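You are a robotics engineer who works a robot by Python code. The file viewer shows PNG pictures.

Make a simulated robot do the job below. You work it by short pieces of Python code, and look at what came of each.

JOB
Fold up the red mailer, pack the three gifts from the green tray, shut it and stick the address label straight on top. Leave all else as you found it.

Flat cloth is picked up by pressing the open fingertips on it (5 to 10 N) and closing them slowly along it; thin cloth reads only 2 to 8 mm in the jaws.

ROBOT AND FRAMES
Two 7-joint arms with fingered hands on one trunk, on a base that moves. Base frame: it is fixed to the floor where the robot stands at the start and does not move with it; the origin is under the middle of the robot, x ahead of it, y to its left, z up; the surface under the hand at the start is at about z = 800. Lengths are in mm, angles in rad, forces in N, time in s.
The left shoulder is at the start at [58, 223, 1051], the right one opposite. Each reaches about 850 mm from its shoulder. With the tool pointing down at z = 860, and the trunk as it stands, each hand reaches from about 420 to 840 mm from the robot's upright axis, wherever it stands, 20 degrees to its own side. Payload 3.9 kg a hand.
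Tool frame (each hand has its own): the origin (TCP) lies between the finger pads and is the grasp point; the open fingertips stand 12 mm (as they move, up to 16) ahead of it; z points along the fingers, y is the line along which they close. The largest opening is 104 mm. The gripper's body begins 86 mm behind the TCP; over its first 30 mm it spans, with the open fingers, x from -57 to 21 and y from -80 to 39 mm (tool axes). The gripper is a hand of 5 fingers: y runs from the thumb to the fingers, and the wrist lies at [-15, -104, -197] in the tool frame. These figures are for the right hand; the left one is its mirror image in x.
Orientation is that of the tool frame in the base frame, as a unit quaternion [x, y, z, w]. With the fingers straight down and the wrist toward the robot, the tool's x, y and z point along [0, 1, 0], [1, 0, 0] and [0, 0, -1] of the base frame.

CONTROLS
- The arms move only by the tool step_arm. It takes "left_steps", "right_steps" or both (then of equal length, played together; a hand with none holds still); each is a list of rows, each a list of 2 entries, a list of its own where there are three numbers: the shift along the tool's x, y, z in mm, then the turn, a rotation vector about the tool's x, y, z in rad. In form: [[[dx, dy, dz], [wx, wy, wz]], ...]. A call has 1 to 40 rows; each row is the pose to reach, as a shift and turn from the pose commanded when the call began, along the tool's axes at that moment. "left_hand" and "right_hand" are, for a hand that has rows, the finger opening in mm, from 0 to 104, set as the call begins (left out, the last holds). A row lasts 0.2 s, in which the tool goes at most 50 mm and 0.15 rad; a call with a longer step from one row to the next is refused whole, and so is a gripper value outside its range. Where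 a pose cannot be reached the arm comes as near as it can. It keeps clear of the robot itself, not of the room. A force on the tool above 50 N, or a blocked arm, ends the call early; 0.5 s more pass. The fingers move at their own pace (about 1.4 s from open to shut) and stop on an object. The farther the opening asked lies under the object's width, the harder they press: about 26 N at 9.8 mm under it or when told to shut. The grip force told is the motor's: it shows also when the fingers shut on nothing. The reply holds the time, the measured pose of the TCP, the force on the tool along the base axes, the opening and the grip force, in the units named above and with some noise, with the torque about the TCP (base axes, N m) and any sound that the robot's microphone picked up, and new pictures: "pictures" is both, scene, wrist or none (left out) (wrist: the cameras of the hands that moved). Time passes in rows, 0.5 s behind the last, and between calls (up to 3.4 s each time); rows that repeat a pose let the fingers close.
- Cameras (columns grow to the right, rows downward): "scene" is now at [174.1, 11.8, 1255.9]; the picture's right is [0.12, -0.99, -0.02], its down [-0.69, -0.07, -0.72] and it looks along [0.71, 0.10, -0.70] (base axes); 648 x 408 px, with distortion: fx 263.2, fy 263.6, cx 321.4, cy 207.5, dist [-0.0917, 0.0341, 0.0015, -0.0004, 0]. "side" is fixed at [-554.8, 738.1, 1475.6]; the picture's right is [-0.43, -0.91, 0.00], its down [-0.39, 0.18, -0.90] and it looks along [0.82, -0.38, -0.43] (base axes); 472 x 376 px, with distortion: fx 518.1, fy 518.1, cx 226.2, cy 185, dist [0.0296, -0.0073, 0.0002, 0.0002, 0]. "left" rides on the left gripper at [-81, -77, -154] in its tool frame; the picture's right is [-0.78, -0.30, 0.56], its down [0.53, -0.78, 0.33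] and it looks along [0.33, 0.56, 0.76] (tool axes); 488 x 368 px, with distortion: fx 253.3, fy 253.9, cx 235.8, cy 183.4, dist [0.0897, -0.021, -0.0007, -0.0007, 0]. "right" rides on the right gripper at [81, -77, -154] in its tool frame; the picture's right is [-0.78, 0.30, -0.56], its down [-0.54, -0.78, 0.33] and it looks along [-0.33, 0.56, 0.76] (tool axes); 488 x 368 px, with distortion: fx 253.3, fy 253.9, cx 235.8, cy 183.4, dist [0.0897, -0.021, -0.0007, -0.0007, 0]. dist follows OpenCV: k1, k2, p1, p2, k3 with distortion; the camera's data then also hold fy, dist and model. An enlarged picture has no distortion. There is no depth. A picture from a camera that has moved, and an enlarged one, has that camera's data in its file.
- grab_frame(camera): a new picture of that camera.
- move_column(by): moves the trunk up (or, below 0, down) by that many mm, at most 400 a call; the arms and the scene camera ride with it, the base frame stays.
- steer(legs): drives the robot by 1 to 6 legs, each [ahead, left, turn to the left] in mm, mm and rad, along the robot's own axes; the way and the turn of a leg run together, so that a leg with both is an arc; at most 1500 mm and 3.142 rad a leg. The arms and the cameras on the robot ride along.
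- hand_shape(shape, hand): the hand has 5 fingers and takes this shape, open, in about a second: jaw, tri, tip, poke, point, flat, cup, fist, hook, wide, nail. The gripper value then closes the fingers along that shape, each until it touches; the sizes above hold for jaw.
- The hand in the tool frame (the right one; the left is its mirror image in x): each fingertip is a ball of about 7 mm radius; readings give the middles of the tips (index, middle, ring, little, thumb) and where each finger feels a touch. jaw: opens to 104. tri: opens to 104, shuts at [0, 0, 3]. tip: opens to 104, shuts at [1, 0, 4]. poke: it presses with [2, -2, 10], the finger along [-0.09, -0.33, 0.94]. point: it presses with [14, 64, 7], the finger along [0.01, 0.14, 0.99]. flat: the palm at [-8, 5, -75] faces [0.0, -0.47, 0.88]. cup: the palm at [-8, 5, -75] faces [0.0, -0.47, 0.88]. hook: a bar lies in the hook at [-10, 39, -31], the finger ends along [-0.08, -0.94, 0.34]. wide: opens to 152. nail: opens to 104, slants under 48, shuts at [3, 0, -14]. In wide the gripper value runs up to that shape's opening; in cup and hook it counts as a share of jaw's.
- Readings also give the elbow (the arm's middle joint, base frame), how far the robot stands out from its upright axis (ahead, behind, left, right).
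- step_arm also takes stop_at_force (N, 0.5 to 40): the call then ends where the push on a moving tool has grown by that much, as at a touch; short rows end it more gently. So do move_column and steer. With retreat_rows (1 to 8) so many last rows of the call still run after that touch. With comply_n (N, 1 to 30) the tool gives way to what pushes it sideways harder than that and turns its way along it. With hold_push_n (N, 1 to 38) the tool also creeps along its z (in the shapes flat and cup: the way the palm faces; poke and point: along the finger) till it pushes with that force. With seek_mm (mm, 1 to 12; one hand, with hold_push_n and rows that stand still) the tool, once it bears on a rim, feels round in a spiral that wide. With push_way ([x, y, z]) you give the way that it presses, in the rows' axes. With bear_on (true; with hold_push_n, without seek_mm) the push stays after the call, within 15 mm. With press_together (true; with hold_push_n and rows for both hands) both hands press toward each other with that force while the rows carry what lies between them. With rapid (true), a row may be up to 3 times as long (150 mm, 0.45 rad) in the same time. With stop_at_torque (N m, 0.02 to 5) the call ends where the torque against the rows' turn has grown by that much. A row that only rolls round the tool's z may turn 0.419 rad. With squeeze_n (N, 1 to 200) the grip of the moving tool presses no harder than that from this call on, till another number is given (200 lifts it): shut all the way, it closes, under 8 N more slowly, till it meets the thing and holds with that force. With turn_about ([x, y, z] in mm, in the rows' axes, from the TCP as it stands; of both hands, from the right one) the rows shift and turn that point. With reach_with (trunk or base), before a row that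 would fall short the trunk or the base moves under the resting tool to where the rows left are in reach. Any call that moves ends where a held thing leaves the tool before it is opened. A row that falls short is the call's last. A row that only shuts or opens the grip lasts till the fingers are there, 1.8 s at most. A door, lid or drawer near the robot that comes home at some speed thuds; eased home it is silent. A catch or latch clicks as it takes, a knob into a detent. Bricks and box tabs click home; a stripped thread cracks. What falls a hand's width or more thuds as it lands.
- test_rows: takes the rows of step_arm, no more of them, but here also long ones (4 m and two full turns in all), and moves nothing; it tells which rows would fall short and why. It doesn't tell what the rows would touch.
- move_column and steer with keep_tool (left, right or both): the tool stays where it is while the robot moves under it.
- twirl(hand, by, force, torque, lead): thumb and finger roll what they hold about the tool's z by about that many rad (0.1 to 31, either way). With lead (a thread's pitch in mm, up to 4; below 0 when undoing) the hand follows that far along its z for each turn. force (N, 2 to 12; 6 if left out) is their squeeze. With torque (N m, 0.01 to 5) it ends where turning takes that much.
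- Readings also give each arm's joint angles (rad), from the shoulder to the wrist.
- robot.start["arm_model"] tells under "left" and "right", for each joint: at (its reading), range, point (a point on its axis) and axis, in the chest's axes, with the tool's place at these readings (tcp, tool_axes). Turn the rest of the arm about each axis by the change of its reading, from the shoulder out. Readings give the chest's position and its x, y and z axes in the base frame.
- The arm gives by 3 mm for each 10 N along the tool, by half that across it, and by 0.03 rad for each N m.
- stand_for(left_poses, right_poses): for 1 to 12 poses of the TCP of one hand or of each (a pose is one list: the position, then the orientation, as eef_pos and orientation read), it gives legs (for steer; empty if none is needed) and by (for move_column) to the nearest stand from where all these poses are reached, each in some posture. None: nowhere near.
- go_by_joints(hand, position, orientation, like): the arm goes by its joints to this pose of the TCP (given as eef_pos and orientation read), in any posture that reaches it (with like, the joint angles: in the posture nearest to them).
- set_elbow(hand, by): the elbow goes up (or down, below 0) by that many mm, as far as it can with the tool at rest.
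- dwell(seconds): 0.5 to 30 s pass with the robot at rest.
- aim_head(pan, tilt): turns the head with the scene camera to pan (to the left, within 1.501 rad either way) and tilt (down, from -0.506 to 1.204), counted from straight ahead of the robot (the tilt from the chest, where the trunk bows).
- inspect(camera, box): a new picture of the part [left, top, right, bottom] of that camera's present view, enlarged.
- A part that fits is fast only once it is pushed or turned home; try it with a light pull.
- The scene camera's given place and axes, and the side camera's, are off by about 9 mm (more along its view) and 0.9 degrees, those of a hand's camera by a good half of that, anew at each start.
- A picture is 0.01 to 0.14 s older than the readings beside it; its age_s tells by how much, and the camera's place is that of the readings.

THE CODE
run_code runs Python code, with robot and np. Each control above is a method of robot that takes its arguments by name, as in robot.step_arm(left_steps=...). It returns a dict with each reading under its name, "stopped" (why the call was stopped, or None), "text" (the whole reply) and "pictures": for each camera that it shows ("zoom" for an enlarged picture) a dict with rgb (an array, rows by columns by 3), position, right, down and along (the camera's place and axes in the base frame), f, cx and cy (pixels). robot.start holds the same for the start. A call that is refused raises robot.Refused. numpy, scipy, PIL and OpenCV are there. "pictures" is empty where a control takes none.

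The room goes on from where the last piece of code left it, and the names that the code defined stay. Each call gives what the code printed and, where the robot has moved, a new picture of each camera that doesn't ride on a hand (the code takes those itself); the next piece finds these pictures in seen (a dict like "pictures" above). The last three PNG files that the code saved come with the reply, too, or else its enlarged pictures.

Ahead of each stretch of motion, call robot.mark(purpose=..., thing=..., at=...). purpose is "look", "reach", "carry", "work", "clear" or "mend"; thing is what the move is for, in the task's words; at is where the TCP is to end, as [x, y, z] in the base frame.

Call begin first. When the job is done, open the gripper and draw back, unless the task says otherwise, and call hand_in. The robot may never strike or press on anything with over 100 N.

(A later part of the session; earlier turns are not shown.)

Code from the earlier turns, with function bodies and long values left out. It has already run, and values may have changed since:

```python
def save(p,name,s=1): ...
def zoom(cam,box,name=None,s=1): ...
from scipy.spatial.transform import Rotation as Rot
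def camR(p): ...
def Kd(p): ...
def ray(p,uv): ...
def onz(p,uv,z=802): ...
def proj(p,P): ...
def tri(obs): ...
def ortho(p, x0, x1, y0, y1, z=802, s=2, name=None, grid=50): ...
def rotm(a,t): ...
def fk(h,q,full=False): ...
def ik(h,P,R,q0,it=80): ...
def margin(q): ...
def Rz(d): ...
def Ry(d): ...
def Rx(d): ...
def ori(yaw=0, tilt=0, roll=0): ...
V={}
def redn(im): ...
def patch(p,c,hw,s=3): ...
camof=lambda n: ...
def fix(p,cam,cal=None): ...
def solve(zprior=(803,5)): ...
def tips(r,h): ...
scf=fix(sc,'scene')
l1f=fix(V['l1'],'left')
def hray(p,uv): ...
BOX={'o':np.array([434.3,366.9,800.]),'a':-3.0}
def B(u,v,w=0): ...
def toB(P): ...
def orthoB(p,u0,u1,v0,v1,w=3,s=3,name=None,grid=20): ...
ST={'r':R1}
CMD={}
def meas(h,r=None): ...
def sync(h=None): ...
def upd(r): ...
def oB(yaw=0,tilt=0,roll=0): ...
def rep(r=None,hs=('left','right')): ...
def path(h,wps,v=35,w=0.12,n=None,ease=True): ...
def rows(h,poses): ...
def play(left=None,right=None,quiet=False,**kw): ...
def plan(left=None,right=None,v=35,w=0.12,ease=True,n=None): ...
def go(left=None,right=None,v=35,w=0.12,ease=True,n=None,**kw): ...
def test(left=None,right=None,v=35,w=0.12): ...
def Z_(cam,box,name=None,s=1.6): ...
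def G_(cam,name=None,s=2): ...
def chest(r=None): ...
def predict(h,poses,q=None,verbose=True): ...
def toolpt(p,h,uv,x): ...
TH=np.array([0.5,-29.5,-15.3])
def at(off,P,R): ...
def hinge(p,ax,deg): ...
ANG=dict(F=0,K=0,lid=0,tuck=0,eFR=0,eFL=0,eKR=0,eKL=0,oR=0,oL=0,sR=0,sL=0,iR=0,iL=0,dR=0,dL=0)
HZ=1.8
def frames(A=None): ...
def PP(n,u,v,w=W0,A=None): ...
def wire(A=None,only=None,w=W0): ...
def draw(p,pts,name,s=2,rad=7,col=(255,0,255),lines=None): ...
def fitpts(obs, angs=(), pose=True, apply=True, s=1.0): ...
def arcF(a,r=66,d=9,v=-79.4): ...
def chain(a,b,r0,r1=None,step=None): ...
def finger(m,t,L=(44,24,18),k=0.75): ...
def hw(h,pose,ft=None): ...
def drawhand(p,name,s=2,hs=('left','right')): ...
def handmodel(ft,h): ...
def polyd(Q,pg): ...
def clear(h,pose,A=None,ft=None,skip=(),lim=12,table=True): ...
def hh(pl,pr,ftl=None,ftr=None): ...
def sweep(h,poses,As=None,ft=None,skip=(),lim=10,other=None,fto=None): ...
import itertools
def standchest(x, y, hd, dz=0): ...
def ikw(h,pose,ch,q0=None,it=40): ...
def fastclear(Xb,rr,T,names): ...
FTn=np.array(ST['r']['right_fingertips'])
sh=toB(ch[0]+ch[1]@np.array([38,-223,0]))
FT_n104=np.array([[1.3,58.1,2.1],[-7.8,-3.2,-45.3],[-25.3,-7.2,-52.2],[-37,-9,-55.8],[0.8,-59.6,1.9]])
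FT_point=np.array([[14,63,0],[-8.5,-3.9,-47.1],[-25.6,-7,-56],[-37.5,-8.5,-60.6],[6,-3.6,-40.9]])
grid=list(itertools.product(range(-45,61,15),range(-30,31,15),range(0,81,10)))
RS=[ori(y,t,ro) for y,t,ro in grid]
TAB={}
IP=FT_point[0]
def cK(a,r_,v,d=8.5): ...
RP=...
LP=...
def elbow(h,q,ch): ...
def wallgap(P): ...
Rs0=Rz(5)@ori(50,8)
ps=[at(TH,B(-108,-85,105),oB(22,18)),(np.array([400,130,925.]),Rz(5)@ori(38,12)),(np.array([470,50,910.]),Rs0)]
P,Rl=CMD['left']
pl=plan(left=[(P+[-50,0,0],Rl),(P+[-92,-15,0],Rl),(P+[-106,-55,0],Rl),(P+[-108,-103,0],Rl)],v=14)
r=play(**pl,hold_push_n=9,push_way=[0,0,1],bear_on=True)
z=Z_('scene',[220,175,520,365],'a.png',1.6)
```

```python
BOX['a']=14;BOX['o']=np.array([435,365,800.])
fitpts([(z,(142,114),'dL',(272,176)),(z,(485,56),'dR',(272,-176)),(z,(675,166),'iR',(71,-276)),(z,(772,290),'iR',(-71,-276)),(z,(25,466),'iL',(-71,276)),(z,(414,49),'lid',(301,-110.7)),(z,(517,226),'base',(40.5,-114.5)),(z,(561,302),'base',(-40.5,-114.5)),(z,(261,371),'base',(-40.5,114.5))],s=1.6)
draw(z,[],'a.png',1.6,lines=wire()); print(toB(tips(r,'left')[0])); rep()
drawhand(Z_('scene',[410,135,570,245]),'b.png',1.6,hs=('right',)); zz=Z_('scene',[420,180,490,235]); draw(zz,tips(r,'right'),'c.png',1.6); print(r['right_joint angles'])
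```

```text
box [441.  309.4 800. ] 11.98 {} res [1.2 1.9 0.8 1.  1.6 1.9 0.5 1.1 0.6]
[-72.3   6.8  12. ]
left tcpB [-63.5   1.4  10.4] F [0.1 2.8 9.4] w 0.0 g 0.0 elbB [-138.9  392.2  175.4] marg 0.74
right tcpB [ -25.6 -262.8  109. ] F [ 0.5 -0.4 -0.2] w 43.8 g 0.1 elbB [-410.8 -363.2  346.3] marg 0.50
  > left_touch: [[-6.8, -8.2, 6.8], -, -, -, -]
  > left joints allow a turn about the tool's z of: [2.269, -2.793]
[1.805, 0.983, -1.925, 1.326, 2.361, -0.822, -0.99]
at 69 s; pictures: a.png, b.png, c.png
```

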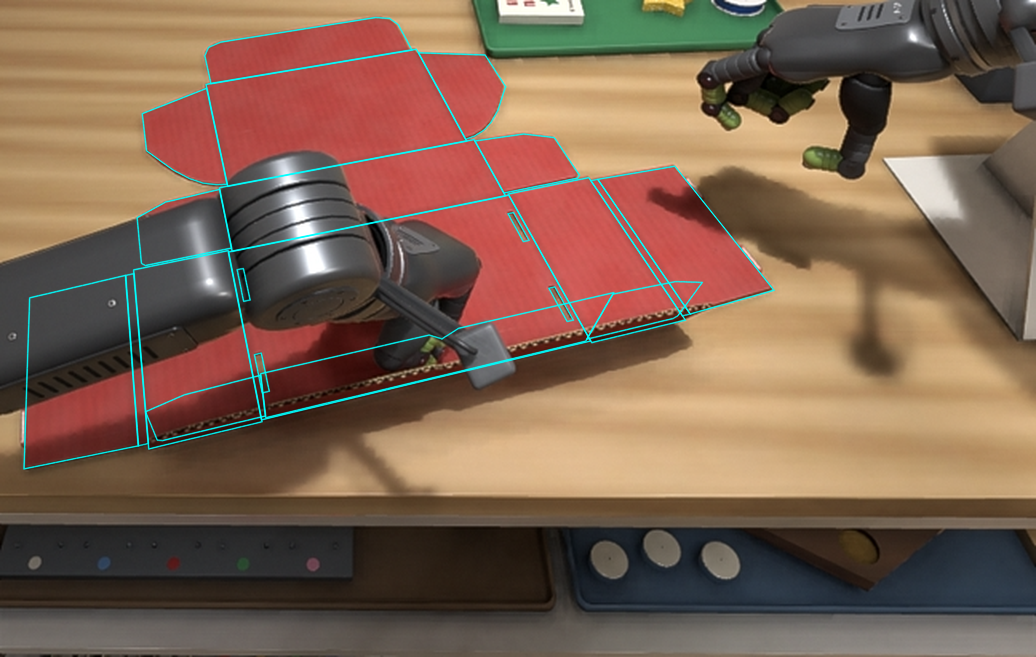

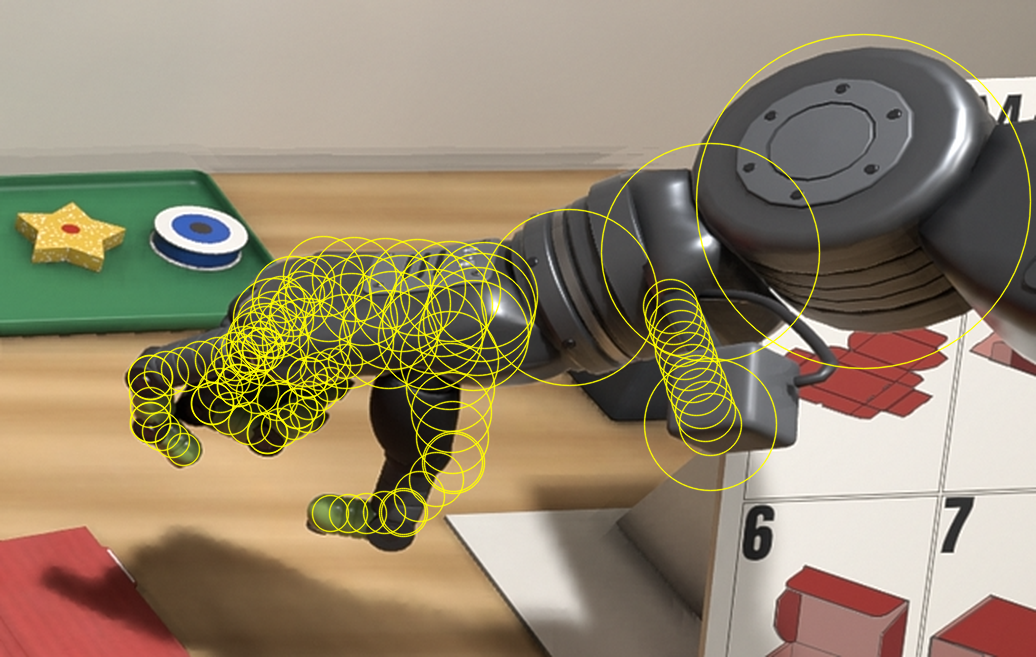

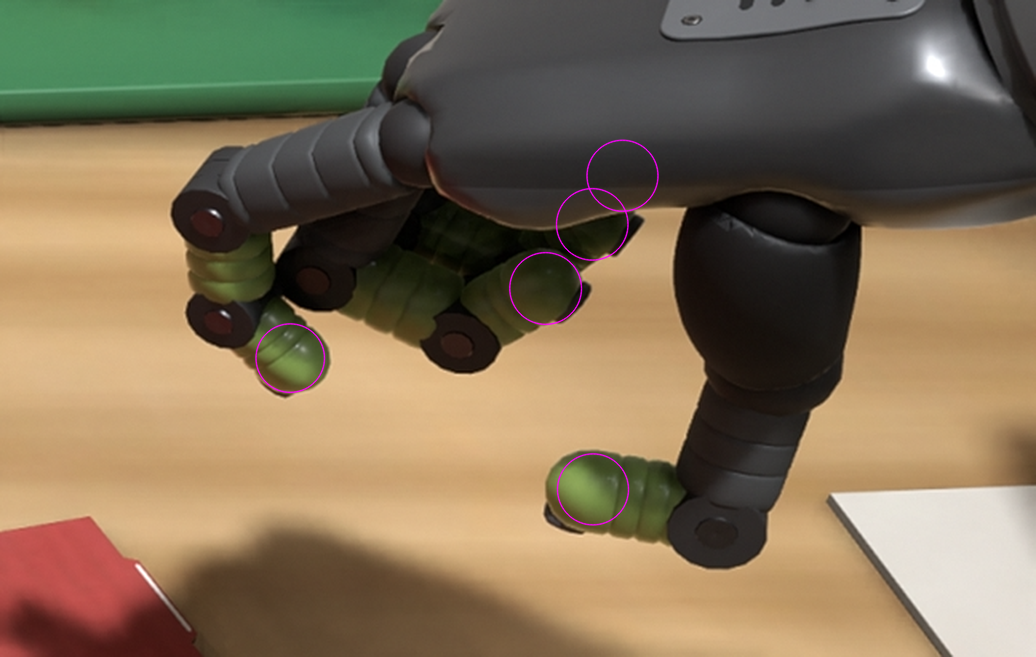

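```python
s0=fix(V['sc0full'],'scene')
print('TL',tri([(s0,(451,134)),(scf,(529,150))])); print('BL',tri([(s0,(427,314)),(scf,(520,274))]))
print('foot',onz(scf,(482,222),802),onz(s0,(413,232),802))
r1f=fix(V['r1'],'right')
for uv in [(0,632),(25,636),(82,690),(88,730)]: print('base R',onz(r1f,np.array(uv)/2,200)-[-93.9,361,0])
for uv in [(903,718),(935,675),(975,665)]: print('base L',onz(l1f,np.array(uv)/2,200)-[-93.9,361,0])
print('shelf front',onz(scf,(400,366),400),onz(scf,(215,395),0))
drawhand(G_('right'),'a.png',2,hs=())
```

```text
TL (array([ 532.1, -134.5, 1060.8]), [1.0462895952703009, 1.046289595270083])
BL (array([ 372.4, -132.2,  809.3]), [0.1393709924827294, 0.1393709924826479])
foot [ 565.5 -137.1  802. ] [ 565.  -134.7  802. ]
base R [260.3 -17.8 200. ]
base R [263.1 -45.9 200. ]
base R [ 222.2 -147.2  200. ]
base R [ 182.9 -182.3  200. ]
base L [239.  143.7 200. ]
base L [269.5  78.  200. ]
base L [266.7  31.7 200. ]
shelf front [320.7 105.2 400. ] [364.7 837.2   0. ]
at 69 s; pictures: a.png
```

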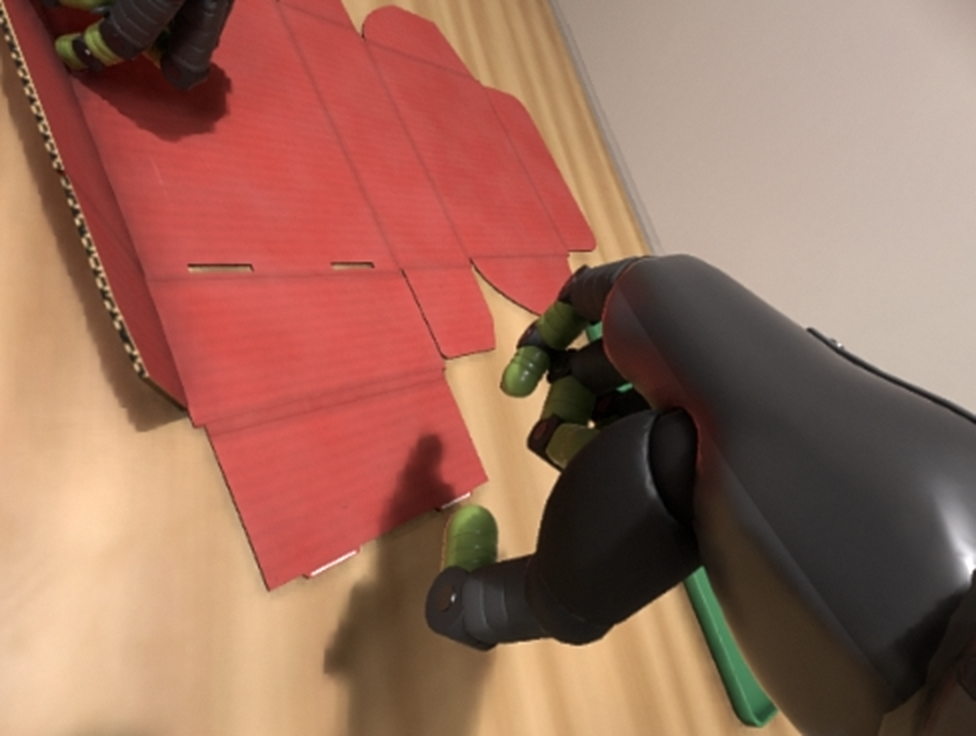

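```python
BL_,TL_=np.array([372.4,-132.2,809.]),np.array([532.1,-134.5,1061.])
def boardd(X):
    X=np.atleast_2d(X); e=(TL_-BL_); L=np.linalg.norm(e); e=e/L; f=np.array([-0.05,-1,0]); f=f-e*(f@e); f/=np.linalg.norm(f)
    a=np.clip((X-BL_)@e,0,L); b=np.clip((X-BL_)@f,0,520)
    return np.linalg.norm(X-BL_-np.outer(a,e)-np.outer(b,f),axis=1)-4
def armcheck(h,q,ch):
    P,Rt,ax,pt=fk(h,q,True); W=pt@ch[1].T+ch[0]; e=W[3]; w=ch[1]@(P+Rt@np.array([-15 if h=='right' else 15,-104,-197]))+ch[0]
    X=np.linspace(e,w,10); rr=np.r_[72,60,[46]*7,52]
    return float((boardd(X)-rr).min()) if h=='right' else float(wallgap(e))
def follow(h,poses,ch=None,q=None,say=True,it=14):
    ch=ch or chest(); q=np.array(ST['r'][h+'_joint angles']) if q is None else q; ms=[];gs=[]
    for p in poses:
        q,m=ikw(h,p,ch,q,it); ms.append(m); gs.append(armcheck(h,q,ch))
    if say: print(h,'margin min %.2f at %d'%(min(ms),np.argmin(ms)),'room gap min %.0f at %d'%(min(gs),np.argmin(gs)),'q',q.round(2).tolist())
    return q
sync('left'); P,Rl=CMD['left']
HOV=(B(-12,40,36),oB(-8,14))
pl=plan(left=[(B(-52,6,30),Rl),HOV],v=18); sweep('left',pl['left'],[{'F':65}]*len(pl['left']))
ch=standchest(-15,205,0.19)
follow('left',[HOV],ch,it=60)
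for n,p in {'now':meas('right'),'scoop':at(TH,B(180,-160,8),oB(56,8)),'p20':at(IP,cK(20,95,-130),oB(15,-20,40)),'p60':at(IP,cK(60,72,-125),oB(25,-20,50)),'p90':at(IP,cK(90,70,-118),oB(35,-25,45)),'p145':at(IP,cK(145,68,-105),oB(55,-25,20)),'side':at(TH,B(0,-285,8),oB(90,8)),'side60':at(TH,B(-40,-285,8),oB(60,8)),'pinch':(B(-25,-118,35),oB(90,0))}.items(): print(n,end=' '); follow('right',[p],ch,it=60)
```

```text
left {} hands 
left margin min 0.35 at 0 room gap min 183 at 0 q [0.98, 0.57, -1.3, 2.16, 0.18, -1.52, 1.27]
now right margin min 0.44 at 0 room gap min 81 at 0 q [1.55, 1.34, -1.58, 2.07, 1.53, -0.7, -0.04]
scoop right margin min 0.76 at 0 room gap min 67 at 0 q [1.29, 0.38, -1.27, 0.79, 1.8, -0.85, -0.86]
p20 right margin min 0.80 at 0 room gap min 36 at 0 q [1.29, 0.53, -1.23, 0.84, 1.96, -1.2, -0.07]
p60 right margin min 0.59 at 0 room gap min 23 at 0 q [1.25, 0.55, -1.12, 0.83, 2.08, -1.42, -0.2]
p90 right margin min 0.43 at 0 room gap min 48 at 0 q [1.38, 0.49, -1.28, 0.79, 2.09, -1.58, -0.29]
p145 right margin min 0.62 at 0 room gap min 81 at 0 q [1.55, 0.6, -1.57, 1.32, 1.89, -1.39, -0.27]
side right margin min 0.79 at 0 room gap min -15 at 0 q [1.14, 0.95, -1.25, 1.42, 2.07, -1.16, -1.37]
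side60 right margin min 0.70 at 0 room gap min 8 at 0 q [1.2, 1.2, -1.49, 1.81, 1.86, -0.61, -0.76]
pinch right margin min 0.79 at 0 room gap min 81 at 0 q [1.38, 0.78, -1.5, 1.72, 1.81, -0.99, -0.79]
at 69 s; pictures: none, as the robot has not moved
```

```python
def legto(x,y,hd):
    x0,y0,h0=ST['r']['robot x, y, heading']; d=np.array([x-x0,y-y0]); th=hd-h0
    a=h0+th/2; k=1 if abs(th)<1e-3 else (th/2)/np.sin(th/2)
    return [float(k*(d[0]*np.cos(a)+d[1]*np.sin(a))),float(k*(-d[0]*np.sin(a)+d[1]*np.cos(a))),float(th)]
robot.mark(purpose='reach',thing='base of the red mailer',at=HOV[0].tolist())
r=play(**pl)
robot.mark(purpose='reach',thing='back wall of the red mailer',at=meas('right')[0].tolist())
r=upd(robot.steer(legs=[legto(-15,205,0.19)],keep_tool='both')); sync(); rep(); print(r['robot x, y, heading'])
r=upd(robot.aim_head(pan=0.0,tilt=0.72))
z=Z_('scene',[170,130,470,330]); draw(z,[],'a.png',1.6,lines=wire());
```

```text
left tcpB [-14.1  41.2  30.5] F [ 0.5 -1.5 -0.4] w 0.0 g 0.0 elbB [-156.1  377.2  145.4] marg 0.35
  > left joints allow a turn about the tool's z of: [4.189, -0.524]
left tcpB [-13.6  37.3  30.6] F [-0.4  0.1  0.3] w 0.0 g 0.0 elbB [-202.2  374.6  152.4] marg 0.35
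right tcpB [ -26.7 -266.1  108.4] F [-1.2 -0.2  0.1] w 43.8 g 0.0 elbB [-348.2 -542.   367.2] marg 0.33
[-20.8, 206.0, 0.192]
at 78 s; pictures: scene, side, a.png
```

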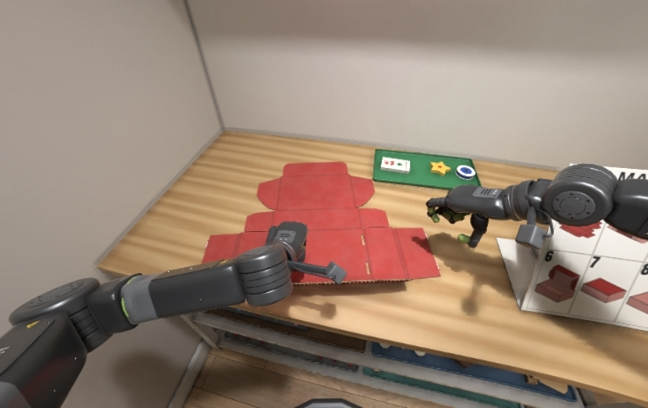

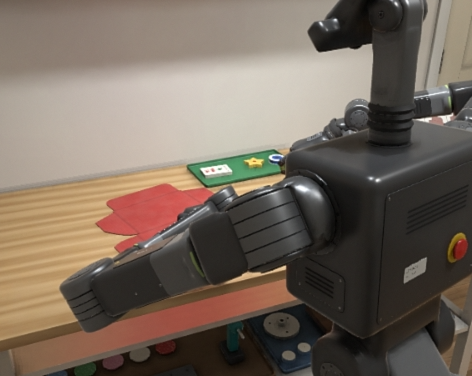

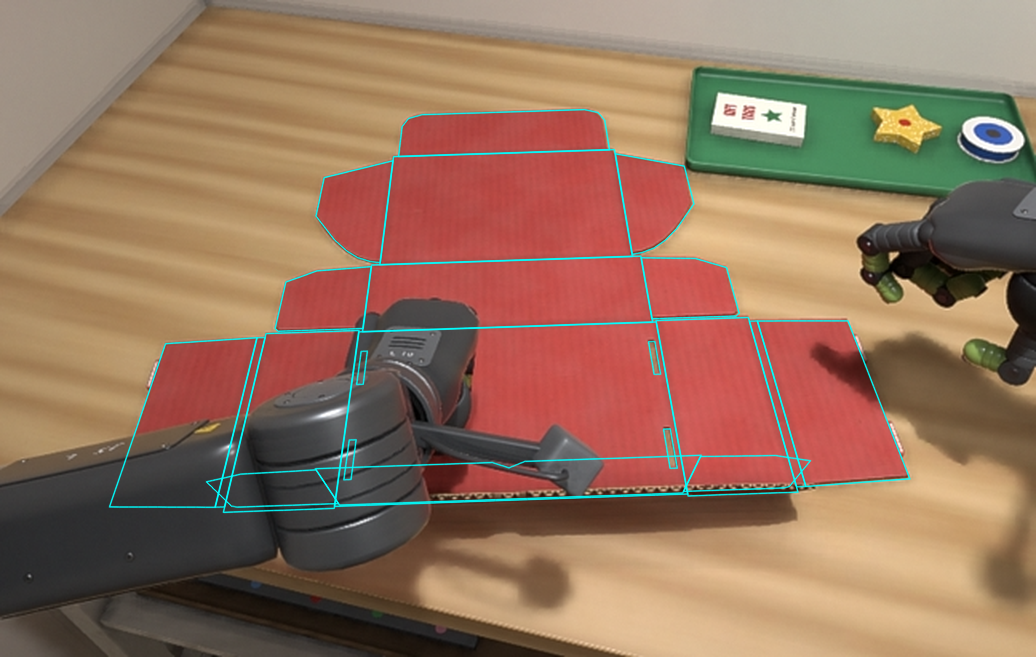

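```python
ANG['F']=66
fitpts([(z,(325,178),'dL',(272,176)),(z,(684,166),'dR',(272,-176)),(z,(848,320),'iR',(71,-276)),(z,(909,478),'iR',(-71,-276)),(z,(165,344),'iL',(71,276)),(z,(615,150),'lid',(301,-110.7)),(z,(655,358),'base',(40.5,-114.5)),(z,(671,449),'base',(-40.5,-114.5)),(z,(813,487),'eFR',(-134.5,-190))],angs=['F'],s=1.6)
robot.mark(purpose='work',thing='hold the base of the red mailer',at=B(-14,38,13).tolist())
r=play(left=[CMD['left']]*9,hold_push_n=18,push_way=(CMD['left'][1].T@[0,0,-1]).tolist(),bear_on=True); print(r['left_fingertips'][0],toB(tips(r,'left')[0]))
Rsc=oB(52,8); dS=np.array([0.61,0.79]); E=np.array([185,-155.])
ps=[at(TH,B(120,-215,60),Rsc),at(TH,B(*(E-15*dS),15),Rsc)]
pl=plan(right=ps,v=28); sweep('right',pl['right'],other=meas('left'),lim=6); follow('right',pl['right'])
robot.mark(purpose='reach',thing='lid of the red mailer',at=ps[-1][0].tolist())
r=play(**pl); print(toB(tips(r,'right')[[0,4]]))
zr=Z_('right',[180,150,320,320]); draw(zr,tips(r,'right')[[0,4]],'a.png',2,lines=wire(only=['dR','eKR']));
```

```text
box [440.3 308.8 800. ] 11.94 {'F': 63.1} res [1.2 0.3 0.8 1.  0.4 0.8 0.5 0.6 1.5]
left tcpB [-13.5  38.1  12.1] F [-0.8  2.7 17.3] w 0.0 g 0.1 elbB [-213.2  373.9  141.1] marg 0.38
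  > left_touch: [[-4.4, 4.3, 11.4], -, -, -, -]
  > left joints allow a turn about the tool's z of: [4.363, -0.698]
[-2.3, 0.6, 2.7] [-12.6  35.7   9.7]
right {} hands (191, 'palm', 'cam', 11)
right margin min 0.47 at 0 room gap min 39 at 6 q [1.33, 0.43, -1.39, 0.86, 1.83, -0.77, -0.75]
right tcpB [ 194.3 -140.3    8. ] F [ 0.7 -0.7  0.5] w 43.8 g 0.1 elbB [-146.5 -361.5  274. ] marg 0.69
  > left_touch: [[-9.9, -1.7, 8.6], -, -, -, -]
  > right joints allow a turn about the tool's z of: [0.175, -0.349]
[[ 210.6 -118.5   26.4]
 [ 173.8 -165.7   19.4]]
at 83 s; pictures: scene, side, a.png
```

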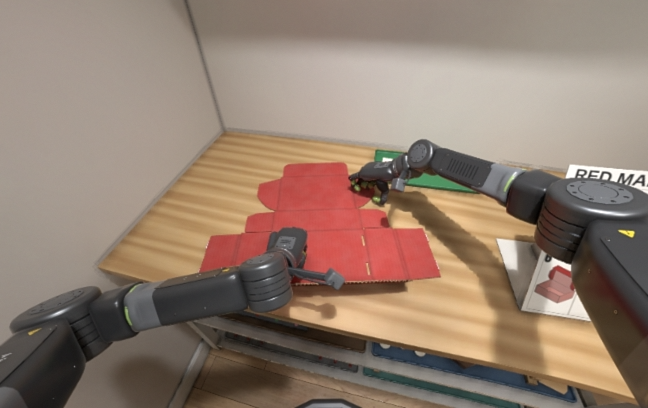

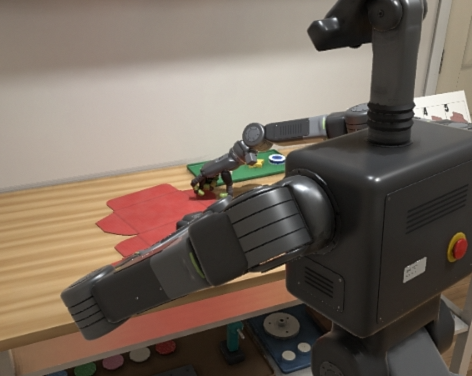

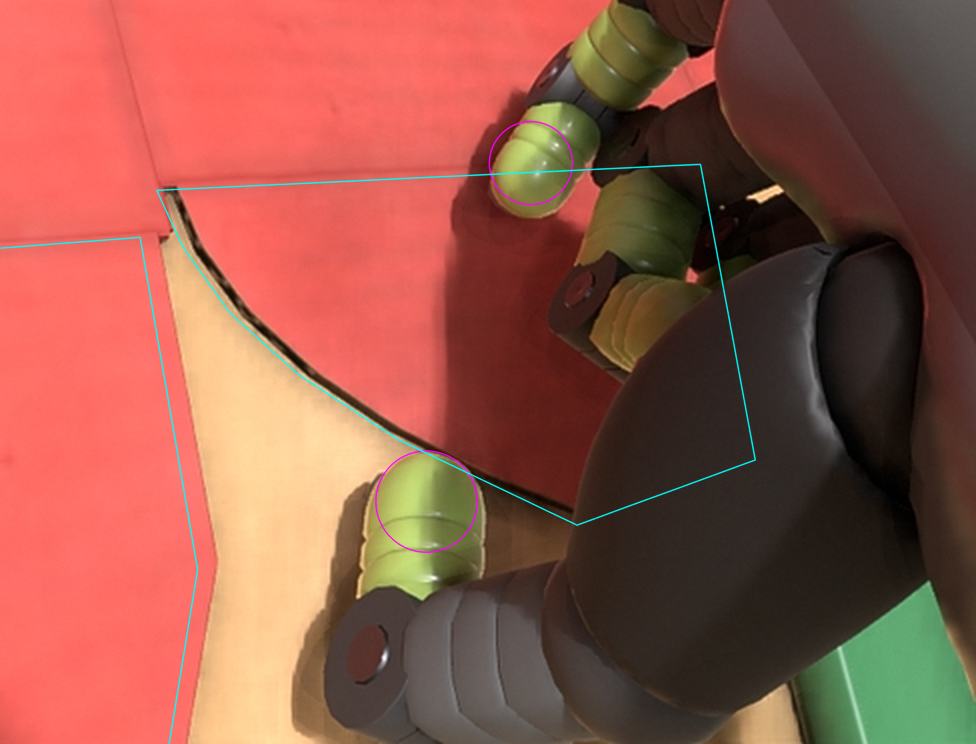

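```python
sync('right'); P,Rr=CMD['right']; down=(Rr.T@[0,0,-1]).tolist()
dW=Rz(BOX['a'])@np.r_[dS,0]
robot.mark(purpose='work',thing='slide a nail under the lid of the red mailer',at=(P+dW*26+[0,0,-11]).tolist())
r=go(right=[(P+[0,0,-8]+dW*2,Rr)],v=4,ease=False,stop_at_force=2); print(toB(tips(r,'right')[[0,4]]))
sync('right'); P,Rr=CMD['right']
ps=[(P,Rr)]*3+[(P+dW*d,Rr) for d in np.arange(2,25,2.)]
r=play(right=ps,hold_push_n=3,push_way=down); print(toB(tips(r,'right')[[0,4]]),r['left_force'])
zr=Z_('right',[180,150,320,320]); draw(zr,tips(r,'right')[[0,4]],'a.png',2,lines=wire(only=['dR','eKR']));
```

```text
right tcpB [ 194.2 -139.1   -1.1] F [ 0.5 -1.1 -0.6] w 43.8 g 0.0 elbB [-145.1 -355.7  267.2] marg 0.69
  > left_touch: [[-6.2, -3.3, 8.5], -, -, -, -]
  > right joints allow a turn about the tool's z of: [0.175, -0.349]
[[ 210.5 -117.4   17.4]
 [ 173.8 -164.6   10.3]]
right tcpB [ 208.7 -121.9   -3.1] F [-3.4 -3.6  2.7] w 43.7 g 0.0 elbB [-135.9 -328.   256.9] marg 0.69
  > left_touch: [[-6.4, -3.6, 8.4], -, -, -, -]
  > right_touch: [-, -, -, -, [-0.1, -27.9, -7.2]]
  > right joints allow a turn about the tool's z of: [0.175, -0.175]
[[ 224.9 -100.1   15.2]
 [ 188.3 -147.4    8.4]] [1.6, 1.1, 17.8]
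at 88 s; pictures: scene, side, a.png
```

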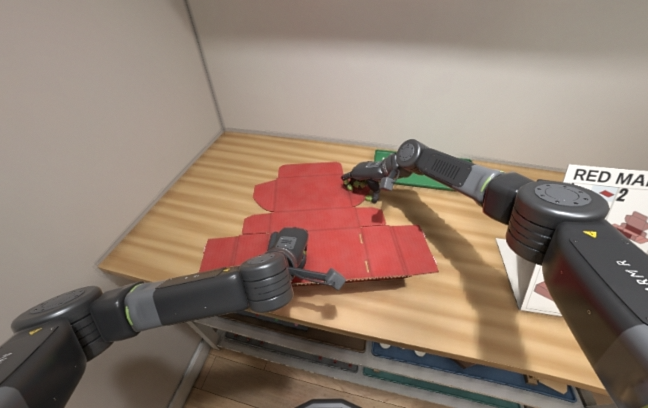

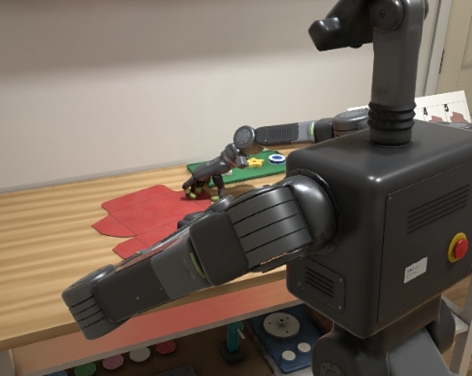

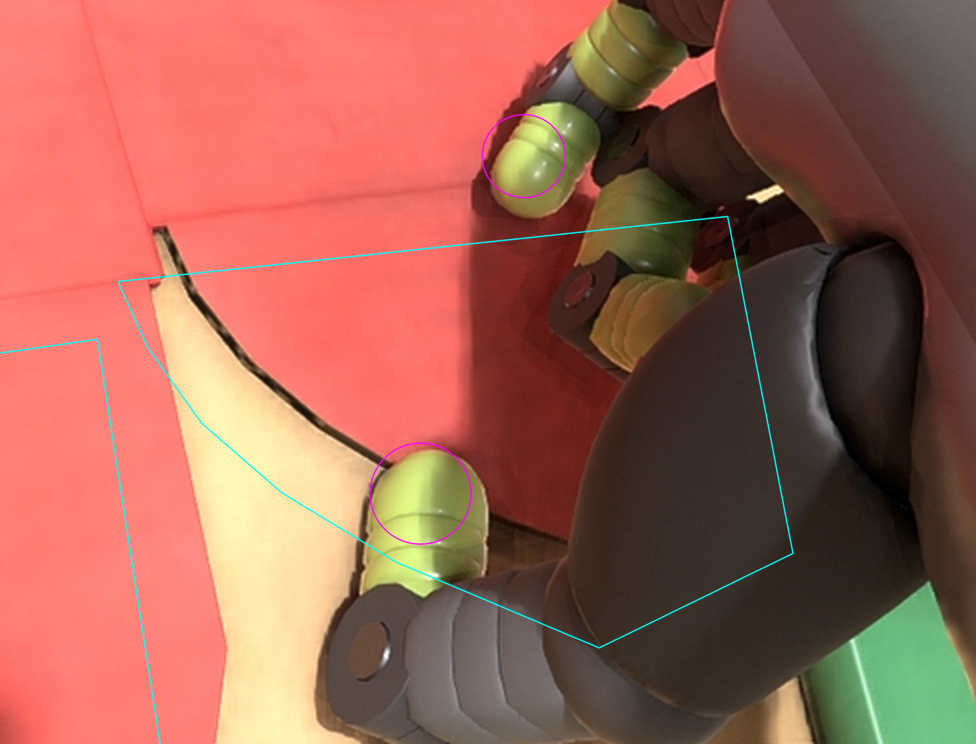

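```python
P,Rr=meas('right'); sync('right')
vW=Rz(BOX['a'])@np.array([0.3,0.95,0])
ps=[(P+vW*a+[0,0,b],Rr) for a,b in [(0.7,1.5),(1.4,3),(2,5),(2.6,7),(3.2,9),(3.8,11),(4.4,13),(5,15)]]
robot.mark(purpose='work',thing='lift the edge of the lid of the red mailer',at=ps[-1][0].tolist())
r=play(right=ps); print(toB(tips(r,'right')[[0,4]]),r['left_force'])
zr=Z_('right',[180,150,320,320]); draw(zr,tips(r,'right')[[0,4]],'a.png',2); Z_('scene',[300,150,420,235],'b.png');
```

```text
right tcpB [ 211.2 -115.8   10.5] F [-0.6 -0.7  0.5] w 43.7 g 0.1 elbB [-133.  -323.8  265.6] marg 0.70
  > left_touch: [[-6.4, -3.5, 8.6], -, -, -, -]
  > right joints allow a turn about the tool's z of: [0.175, -0.175]
[[ 227.5  -94.    28.9]
 [ 190.8 -141.3   22. ]] [1.5, 1.4, 19.5]
at 90 s; pictures: scene, side, a.png, b.png
```

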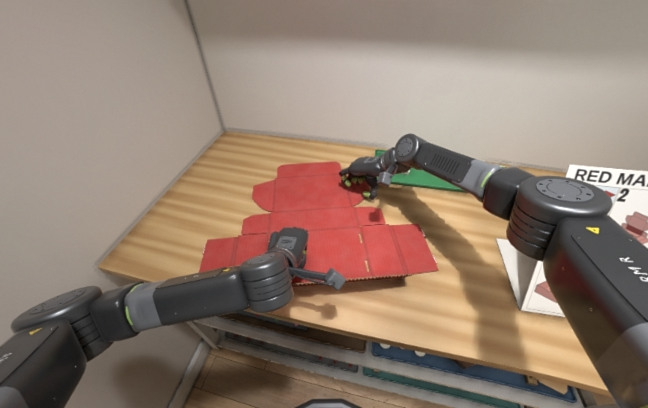

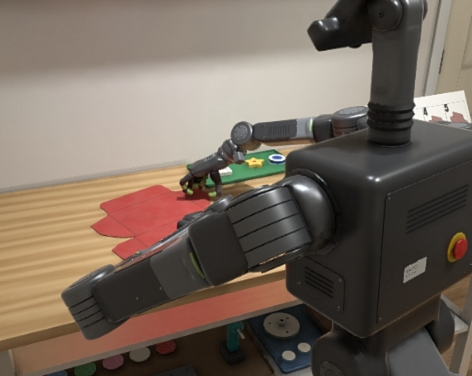

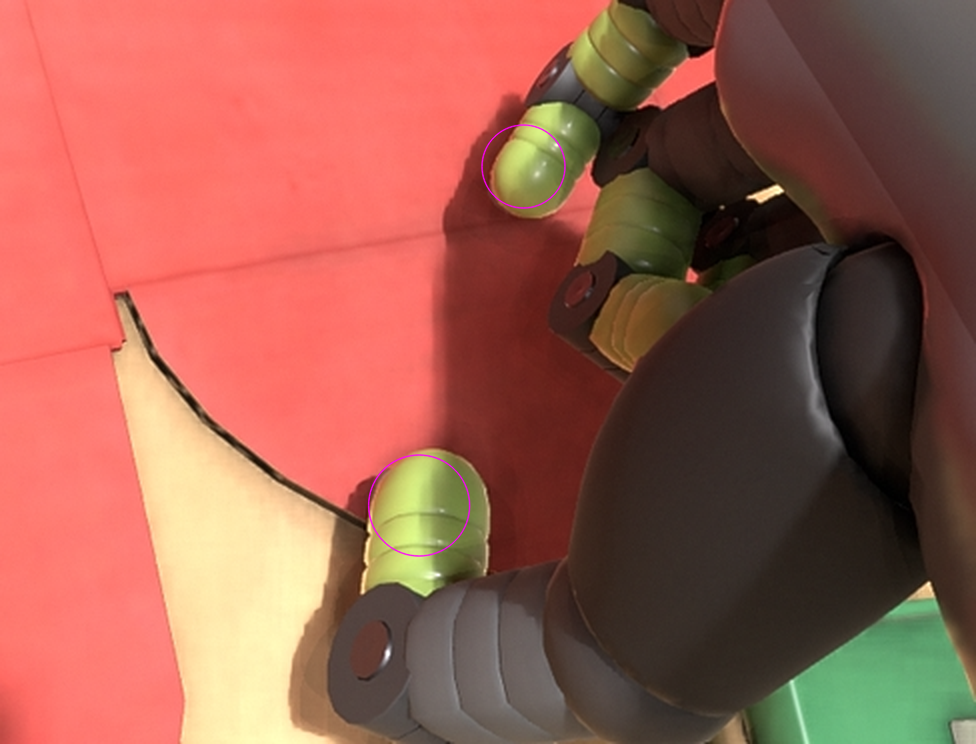

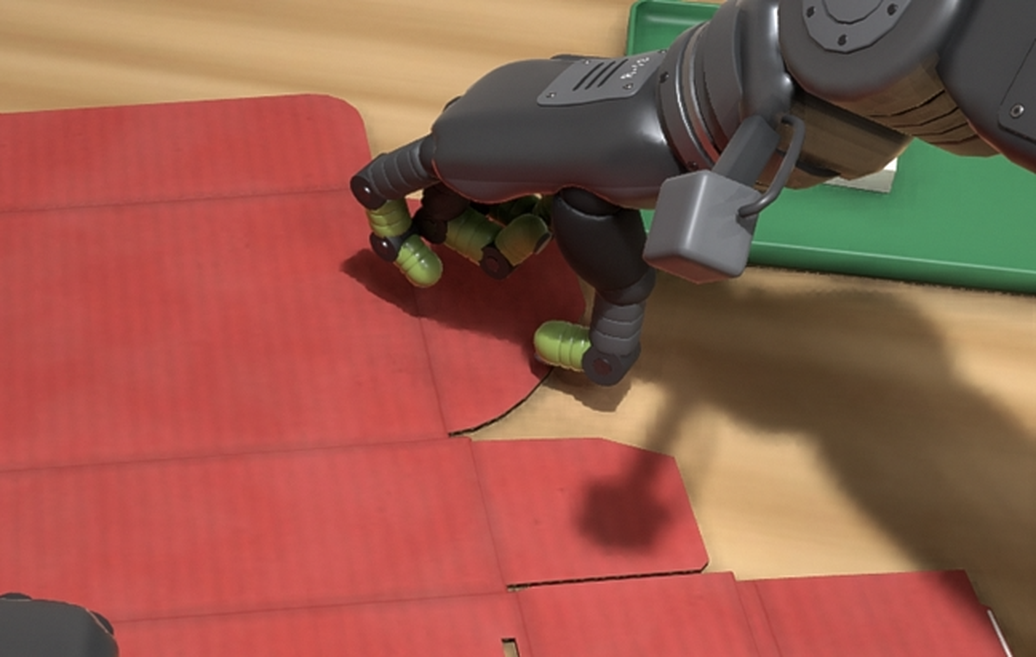

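```python
z=Z_('scene',[170,130,470,330]); BOX['a']+=3; draw(z,[],'a.png',1.6,lines=wire())
ch=chest()
for tl in (0,10,20):
  for yw in (0,-10):
    print(tl,yw,[round(ikw('left',(B(u,v,w),oB(yw,tl)),ch,it=60)[1],2) for u,v,w in [(-95,20,100),(-90,20,50),(-75,20,100),(-68,20,150),(-90,50,50),(-68,50,150)]])
```

```text
0 0 [np.float64(0.24), np.float64(0.29), np.float64(0.3), np.float64(0.31), np.float64(0.22), np.float64(0.25)]
0 -10 [np.float64(0.21), np.float64(0.26), np.float64(0.27), np.float64(0.29), np.float64(0.2), np.float64(0.23)]
10 0 [np.float64(0.17), np.float64(0.05), np.float64(0.22), np.float64(0.22), np.float64(0.08), np.float64(0.15)]
10 -10 [np.float64(0.12), np.float64(0.19), np.float64(0.18), np.float64(0.18), np.float64(0.12), np.float64(0.12)]
20 0 [np.float64(0.13), np.float64(0.2), np.float64(0.0), np.float64(0.16), np.float64(0.13), np.float64(0.08)]
20 -10 [np.float64(0.06), np.float64(0.15), np.float64(0.12), np.float64(0.1), np.float64(0.08), np.float64(0.03)]
at 90 s; pictures: a.png
```

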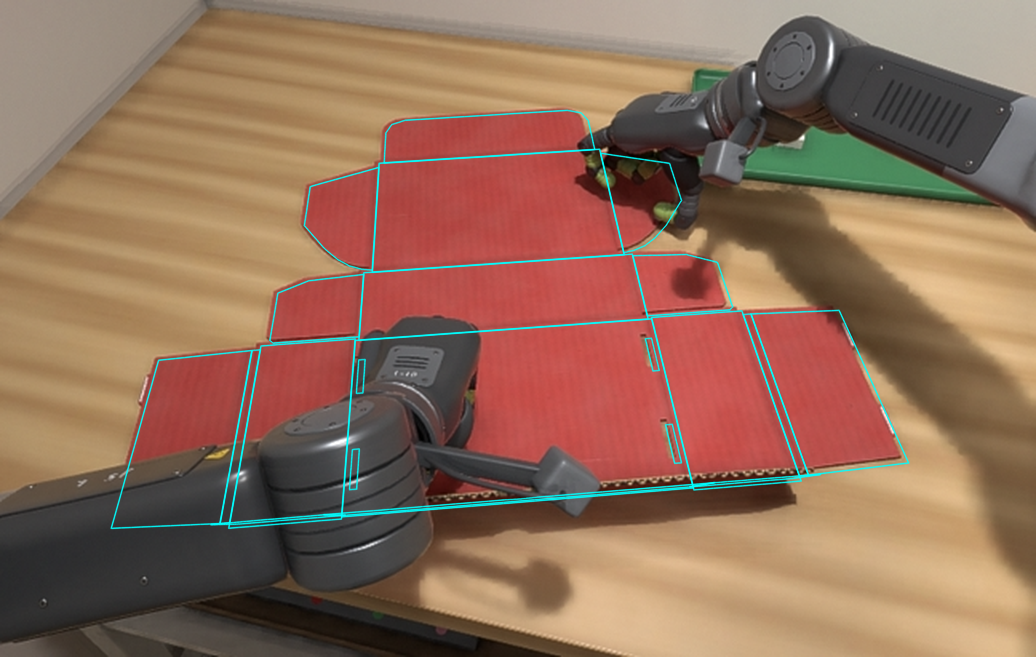

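```python
fitpts([(z,(306,185),'dL',(272,176)),(z,(839,309),'iR',(71,-276)),(z,(903,457),'iR',(-71,-276)),(z,(154,358),'iL',(71,276)),(z,(377,163),'lid',(301,110.7)),(z,(649,352),'base',(40.5,-114.5)),(z,(670,441),'base',(-40.5,-114.5)),(z,(808,468),'eFR',(-134.5,-190))],angs=['F'],s=1.6)
sync(); P,Rl=CMD['left']; Pr,Rr=CMD['right']
Lpre=(B(-80,15,112),oB(0,3)); Rpre=at(IP,B(165,-215,70),oB(20,-15,35))
pl=plan(left=[(P+[0,0,35],Rl),(B(-25,28,100),oB(-4,8)),Lpre],right=[(Pr+[0,-15,40],Rr),Rpre],v=30)
sweep('left',pl['left'][1:],other=pl['right'][1:]); sweep('right',pl['right']); sweep('right',[Rpre],ft=FT_point); follow('right',pl['right']); follow('left',pl['left'])
robot.mark(purpose='reach',thing='front wall and lid of the red mailer',at=Lpre[0].tolist())
r=play(**pl)
upd(robot.hand_shape(shape='jaw',hand='left')); r=upd(robot.hand_shape(shape='point',hand='right')); sync(); print(r['right_fingertips'],r['left_fingertips'])
z=Z_('scene',[170,130,470,330]); draw(z,[],'a.png',1.6,lines=wire()); drawhand(Z_('scene',[350,130,480,230]),'b.png',1.6,hs=('right',))
```

```text
box [441.3 311.6 800. ] 14.93 {'F': 65.9} res [1.1 3.3 2.4 0.9 1.6 0.8 0.9 3.8]
left {} hands (190, 'palm', 'cam', 0)
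right {} hands 
right {} hands 
right margin min 0.63 at 7 room gap min 10 at 9 q [1.41, 0.56, -1.26, 0.68, 1.99, -1.35, -0.31]
left margin min 0.10 at 9 room gap min 185 at 1 q [1.42, 0.39, -1.45, 2.25, 0.73, -1.91, 1.73]
left tcpB [-80.8  16.9 102.8] F [ 0.2 -0.3 -0.3] w 0.0 g 0.1 elbB [-125.2  314.8  208.3] marg -0.00
right tcpB [ 115.6 -254.7   72.8] F [-0.2  0.6  0.7] w 43.7 g 0.0 elbB [-187.6 -398.7  295.4] marg 0.50
  > left joints allow a turn about the tool's z of: [4.538, -1.222]
  > right joints allow a turn about the tool's z of: [1.745, -0.349]
[[13.1, 66.9, -1.6], [-8.8, -7.9, -54.5], [-24.5, -11.3, -57.4], [-38.8, -11.6, -62.3], [19.5, 32.4, -27.5]] [[-6.6, 58.1, 2.9], [11.0, 59.1, 3.2], [27.7, 59.0, 0.1], [42.9, 57.1, -18.3], [0.2, -59.7, 1.6]]
at 97 s; pictures: scene, side, a.png, b.png
```

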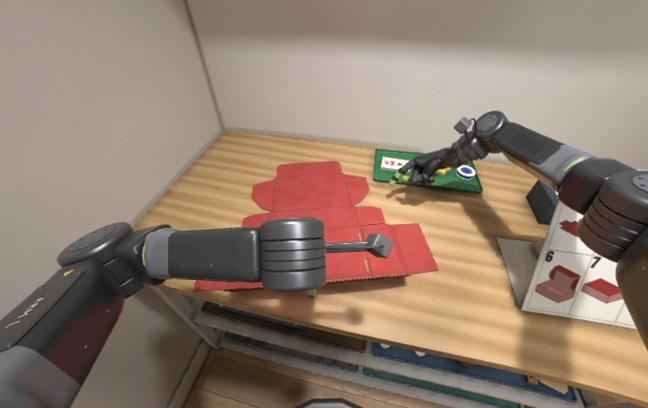

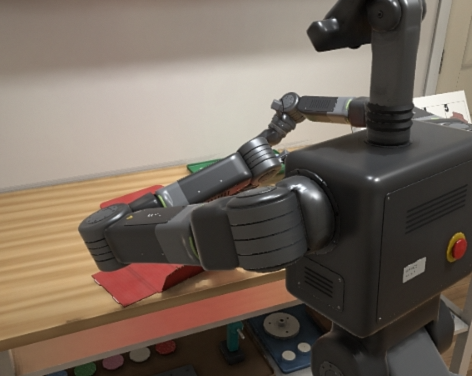

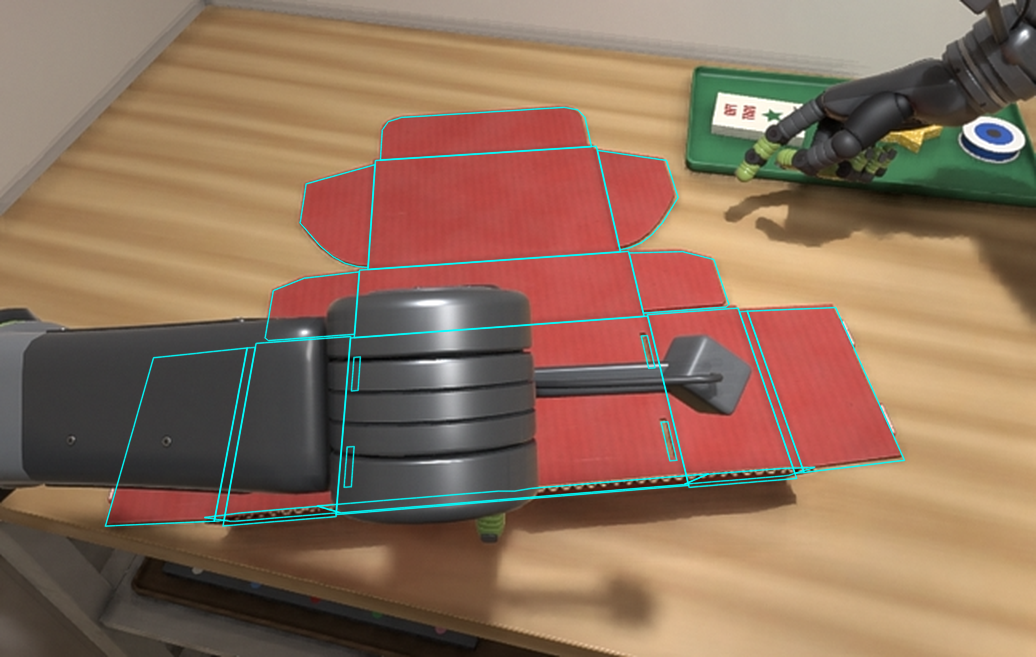

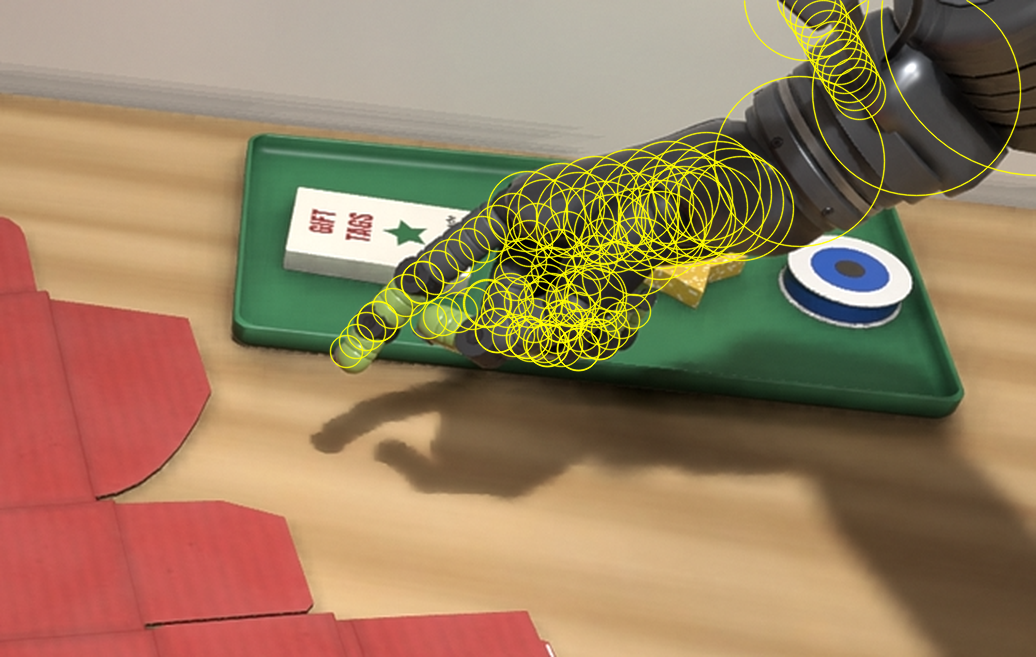

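```python
print('real gap',armcheck('right',np.array(r['right_joint angles']),chest()))
FT_point=np.array(r['right_fingertips']); IP=FT_point[0].copy(); FT_jaw=np.array(r['left_fingertips'])*[-1,1,1]
_hm2=handmodel
def handmodel(ft,h):
    A,n=_hm2(ft,h); f=np.array(ft,float)
    if f[4][1]>20:
        s=-1 if h=='left' else 1; t=f[4]*[s,1,1]
        th=np.array(chain((2,-33,-100),(10,-17,-58),18,12)+chain((10,-17,-58),(17,8,-35),11,9.5)+chain((17,8,-35),t,9,7.5)[:-1]); th[:,0]*=s
        m=n!='th'; return np.vstack([A[m],th]),np.r_[n[m],['th']*len(th)]
    return A,n
def jawft(op,h='right'):
    f=op/104; shut=np.array([[6,7,4],[-11,7,4],[-27,8,0],[-42,10,-12],[0,-8,3]],float); o=FT_jaw*f+shut*(1-f); o[:,2]+=3*np.sin(np.pi*f)
    return o*([-1,1,1] if h=='left' else 1)
Am,nm=handmodel(FT_point,'right'); As=Am[np.linalg.norm(Am[:,:3]-IP,axis=1)>12]
ch=chest(); sh=toB(ch[0]+ch[1]@np.array([38,-223,0]))
grid=list(itertools.product(range(0,76,15),range(-40,21,10),range(10,71,10)))
RS=np.array([ori(y,t,ro) for y,t,ro in grid]); QS=Rot.from_matrix(RS).as_quat()
Dq=2*np.arccos(np.clip(np.abs(QS@QS.T),0,1))
steps=[(10,80,-120),(20,80,-120),(30,78,-120),(45,75,-120),(60,73,-120),(75,71,-120),(90,70,-118),(105,69,-116),(120,68,-114),(135,67,-112),(148,66,-112)]
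C=[];CL=[]
for a,rr_,vv in steps:
    T=frames({'K':a}); c=(T['K']@np.array([76.5+rr_,vv,HZ-8.5,1]))[:3]; c[2]=max(c[2],9); cs=[];cl=[]
    for Rm in RS:
        Xb=(As[:,:3]-IP)@Rm.T+c; d=fastclear(Xb,As[:,3],T,['K','lid','tuck','dR','eKR','F','eFR']).min(); L=np.linalg.norm(Xb[0]-sh)
        cs.append(max(0,5-d)**1.5*0.1+max(0,L-585)*0.05); cl.append((round(float(d),1),round(L)))
    C.append(cs);CL.append(cl)
C=np.array(C); acc=C[0].copy(); bk=[]
for i in range(1,len(C)):
    M=acc[:,None]+4*Dq**2; bk.append(M.argmin(0)); acc=M.min(0)+C[i]
j=acc.argmin(); seq=[j]
for b in bk[::-1]: j=b[j]; seq.append(j)
for i,j in enumerate(seq[::-1]): print(steps[i],grid[j],CL[i][j])
```

```text
real gap 6.397091014748568
(10, 80, -120) (0, 0, 30) (-3.3, 471)
(20, 80, -120) (0, 0, 40) (-4.0, 475)
(30, 78, -120) (0, -10, 50) (-4.0, 509)
(45, 75, -120) (0, -20, 60) (-2.1, 545)
(60, 73, -120) (0, -20, 60) (-1.4, 527)
(75, 71, -120) (30, -10, 50) (-0.4, 571)
(90, 70, -118) (60, 10, 40) (2.9, 586)
(105, 69, -116) (60, 10, 40) (2.8, 569)
(120, 68, -114) (60, 0, 40) (6.8, 576)
(135, 67, -112) (60, 0, 40) (7.8, 564)
(148, 66, -112) (60, 0, 40) (8.2, 557)
at 97 s; pictures: none, as the robot has not moved
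```

```python
sync()
G=(B(-79,15,50),oB(0,3))
pl=plan(left=[G],v=14); test(left=[G,(B(-70,15,142),oB(0,5))])
robot.mark(purpose='reach',thing='front wall of the red mailer',at=G[0].tolist())
r=play(**pl,left_hand=66)
r=play(left=[CMD['left']],left_hand=0,squeeze_n=14); print(r['left_fingertips'])
z=Z_('scene',[170,130,470,330]); ANG['F']=88; draw(z,[],'a.png',1.6,lines=wire()); G_('left','b.png');
```

```text
every row is in reach
left fingertips at the last pose, as now bent (base frame): [[427.0, 316.0, 943.0], [424.0, 333.0, 942.0], [419.0, 349.0, 946.0], [412.0, 363.0, 965.0], [312.0, 291.0, 935.0]]
left tcpB [-78.4  14.1  50.2] F [ 0.2 -0.1  0.2] w 68.9 g 0.0 elbB [-127.5  322.5  209.6] marg 0.16
  > left joints allow a turn about the tool's z of: [4.538, -1.222]
left tcpB [-78.1  13.9  50.5] F [-0.3 -0.7  0.1] w 1.6 g 14.5 elbB [-126.8  322.9  209.6] marg 0.16
  > left_touch: [[-6.6, -0.9, 3.6], [10.4, -0.9, 3.7], [27.4, -1.8, 2.0], -, [-1.4, -4.9, 1.1]]
  > left joints allow a turn about the tool's z of: [4.538, -1.222]
[[-7.0, 4.4, 3.0], [11.0, 3.6, 2.9], [28.1, 3.7, 1.1], [43.4, 2.1, -11.6], [-0.2, -10.8, 2.1]]
at 103 s; pictures: scene, side, a.png, b.png
```

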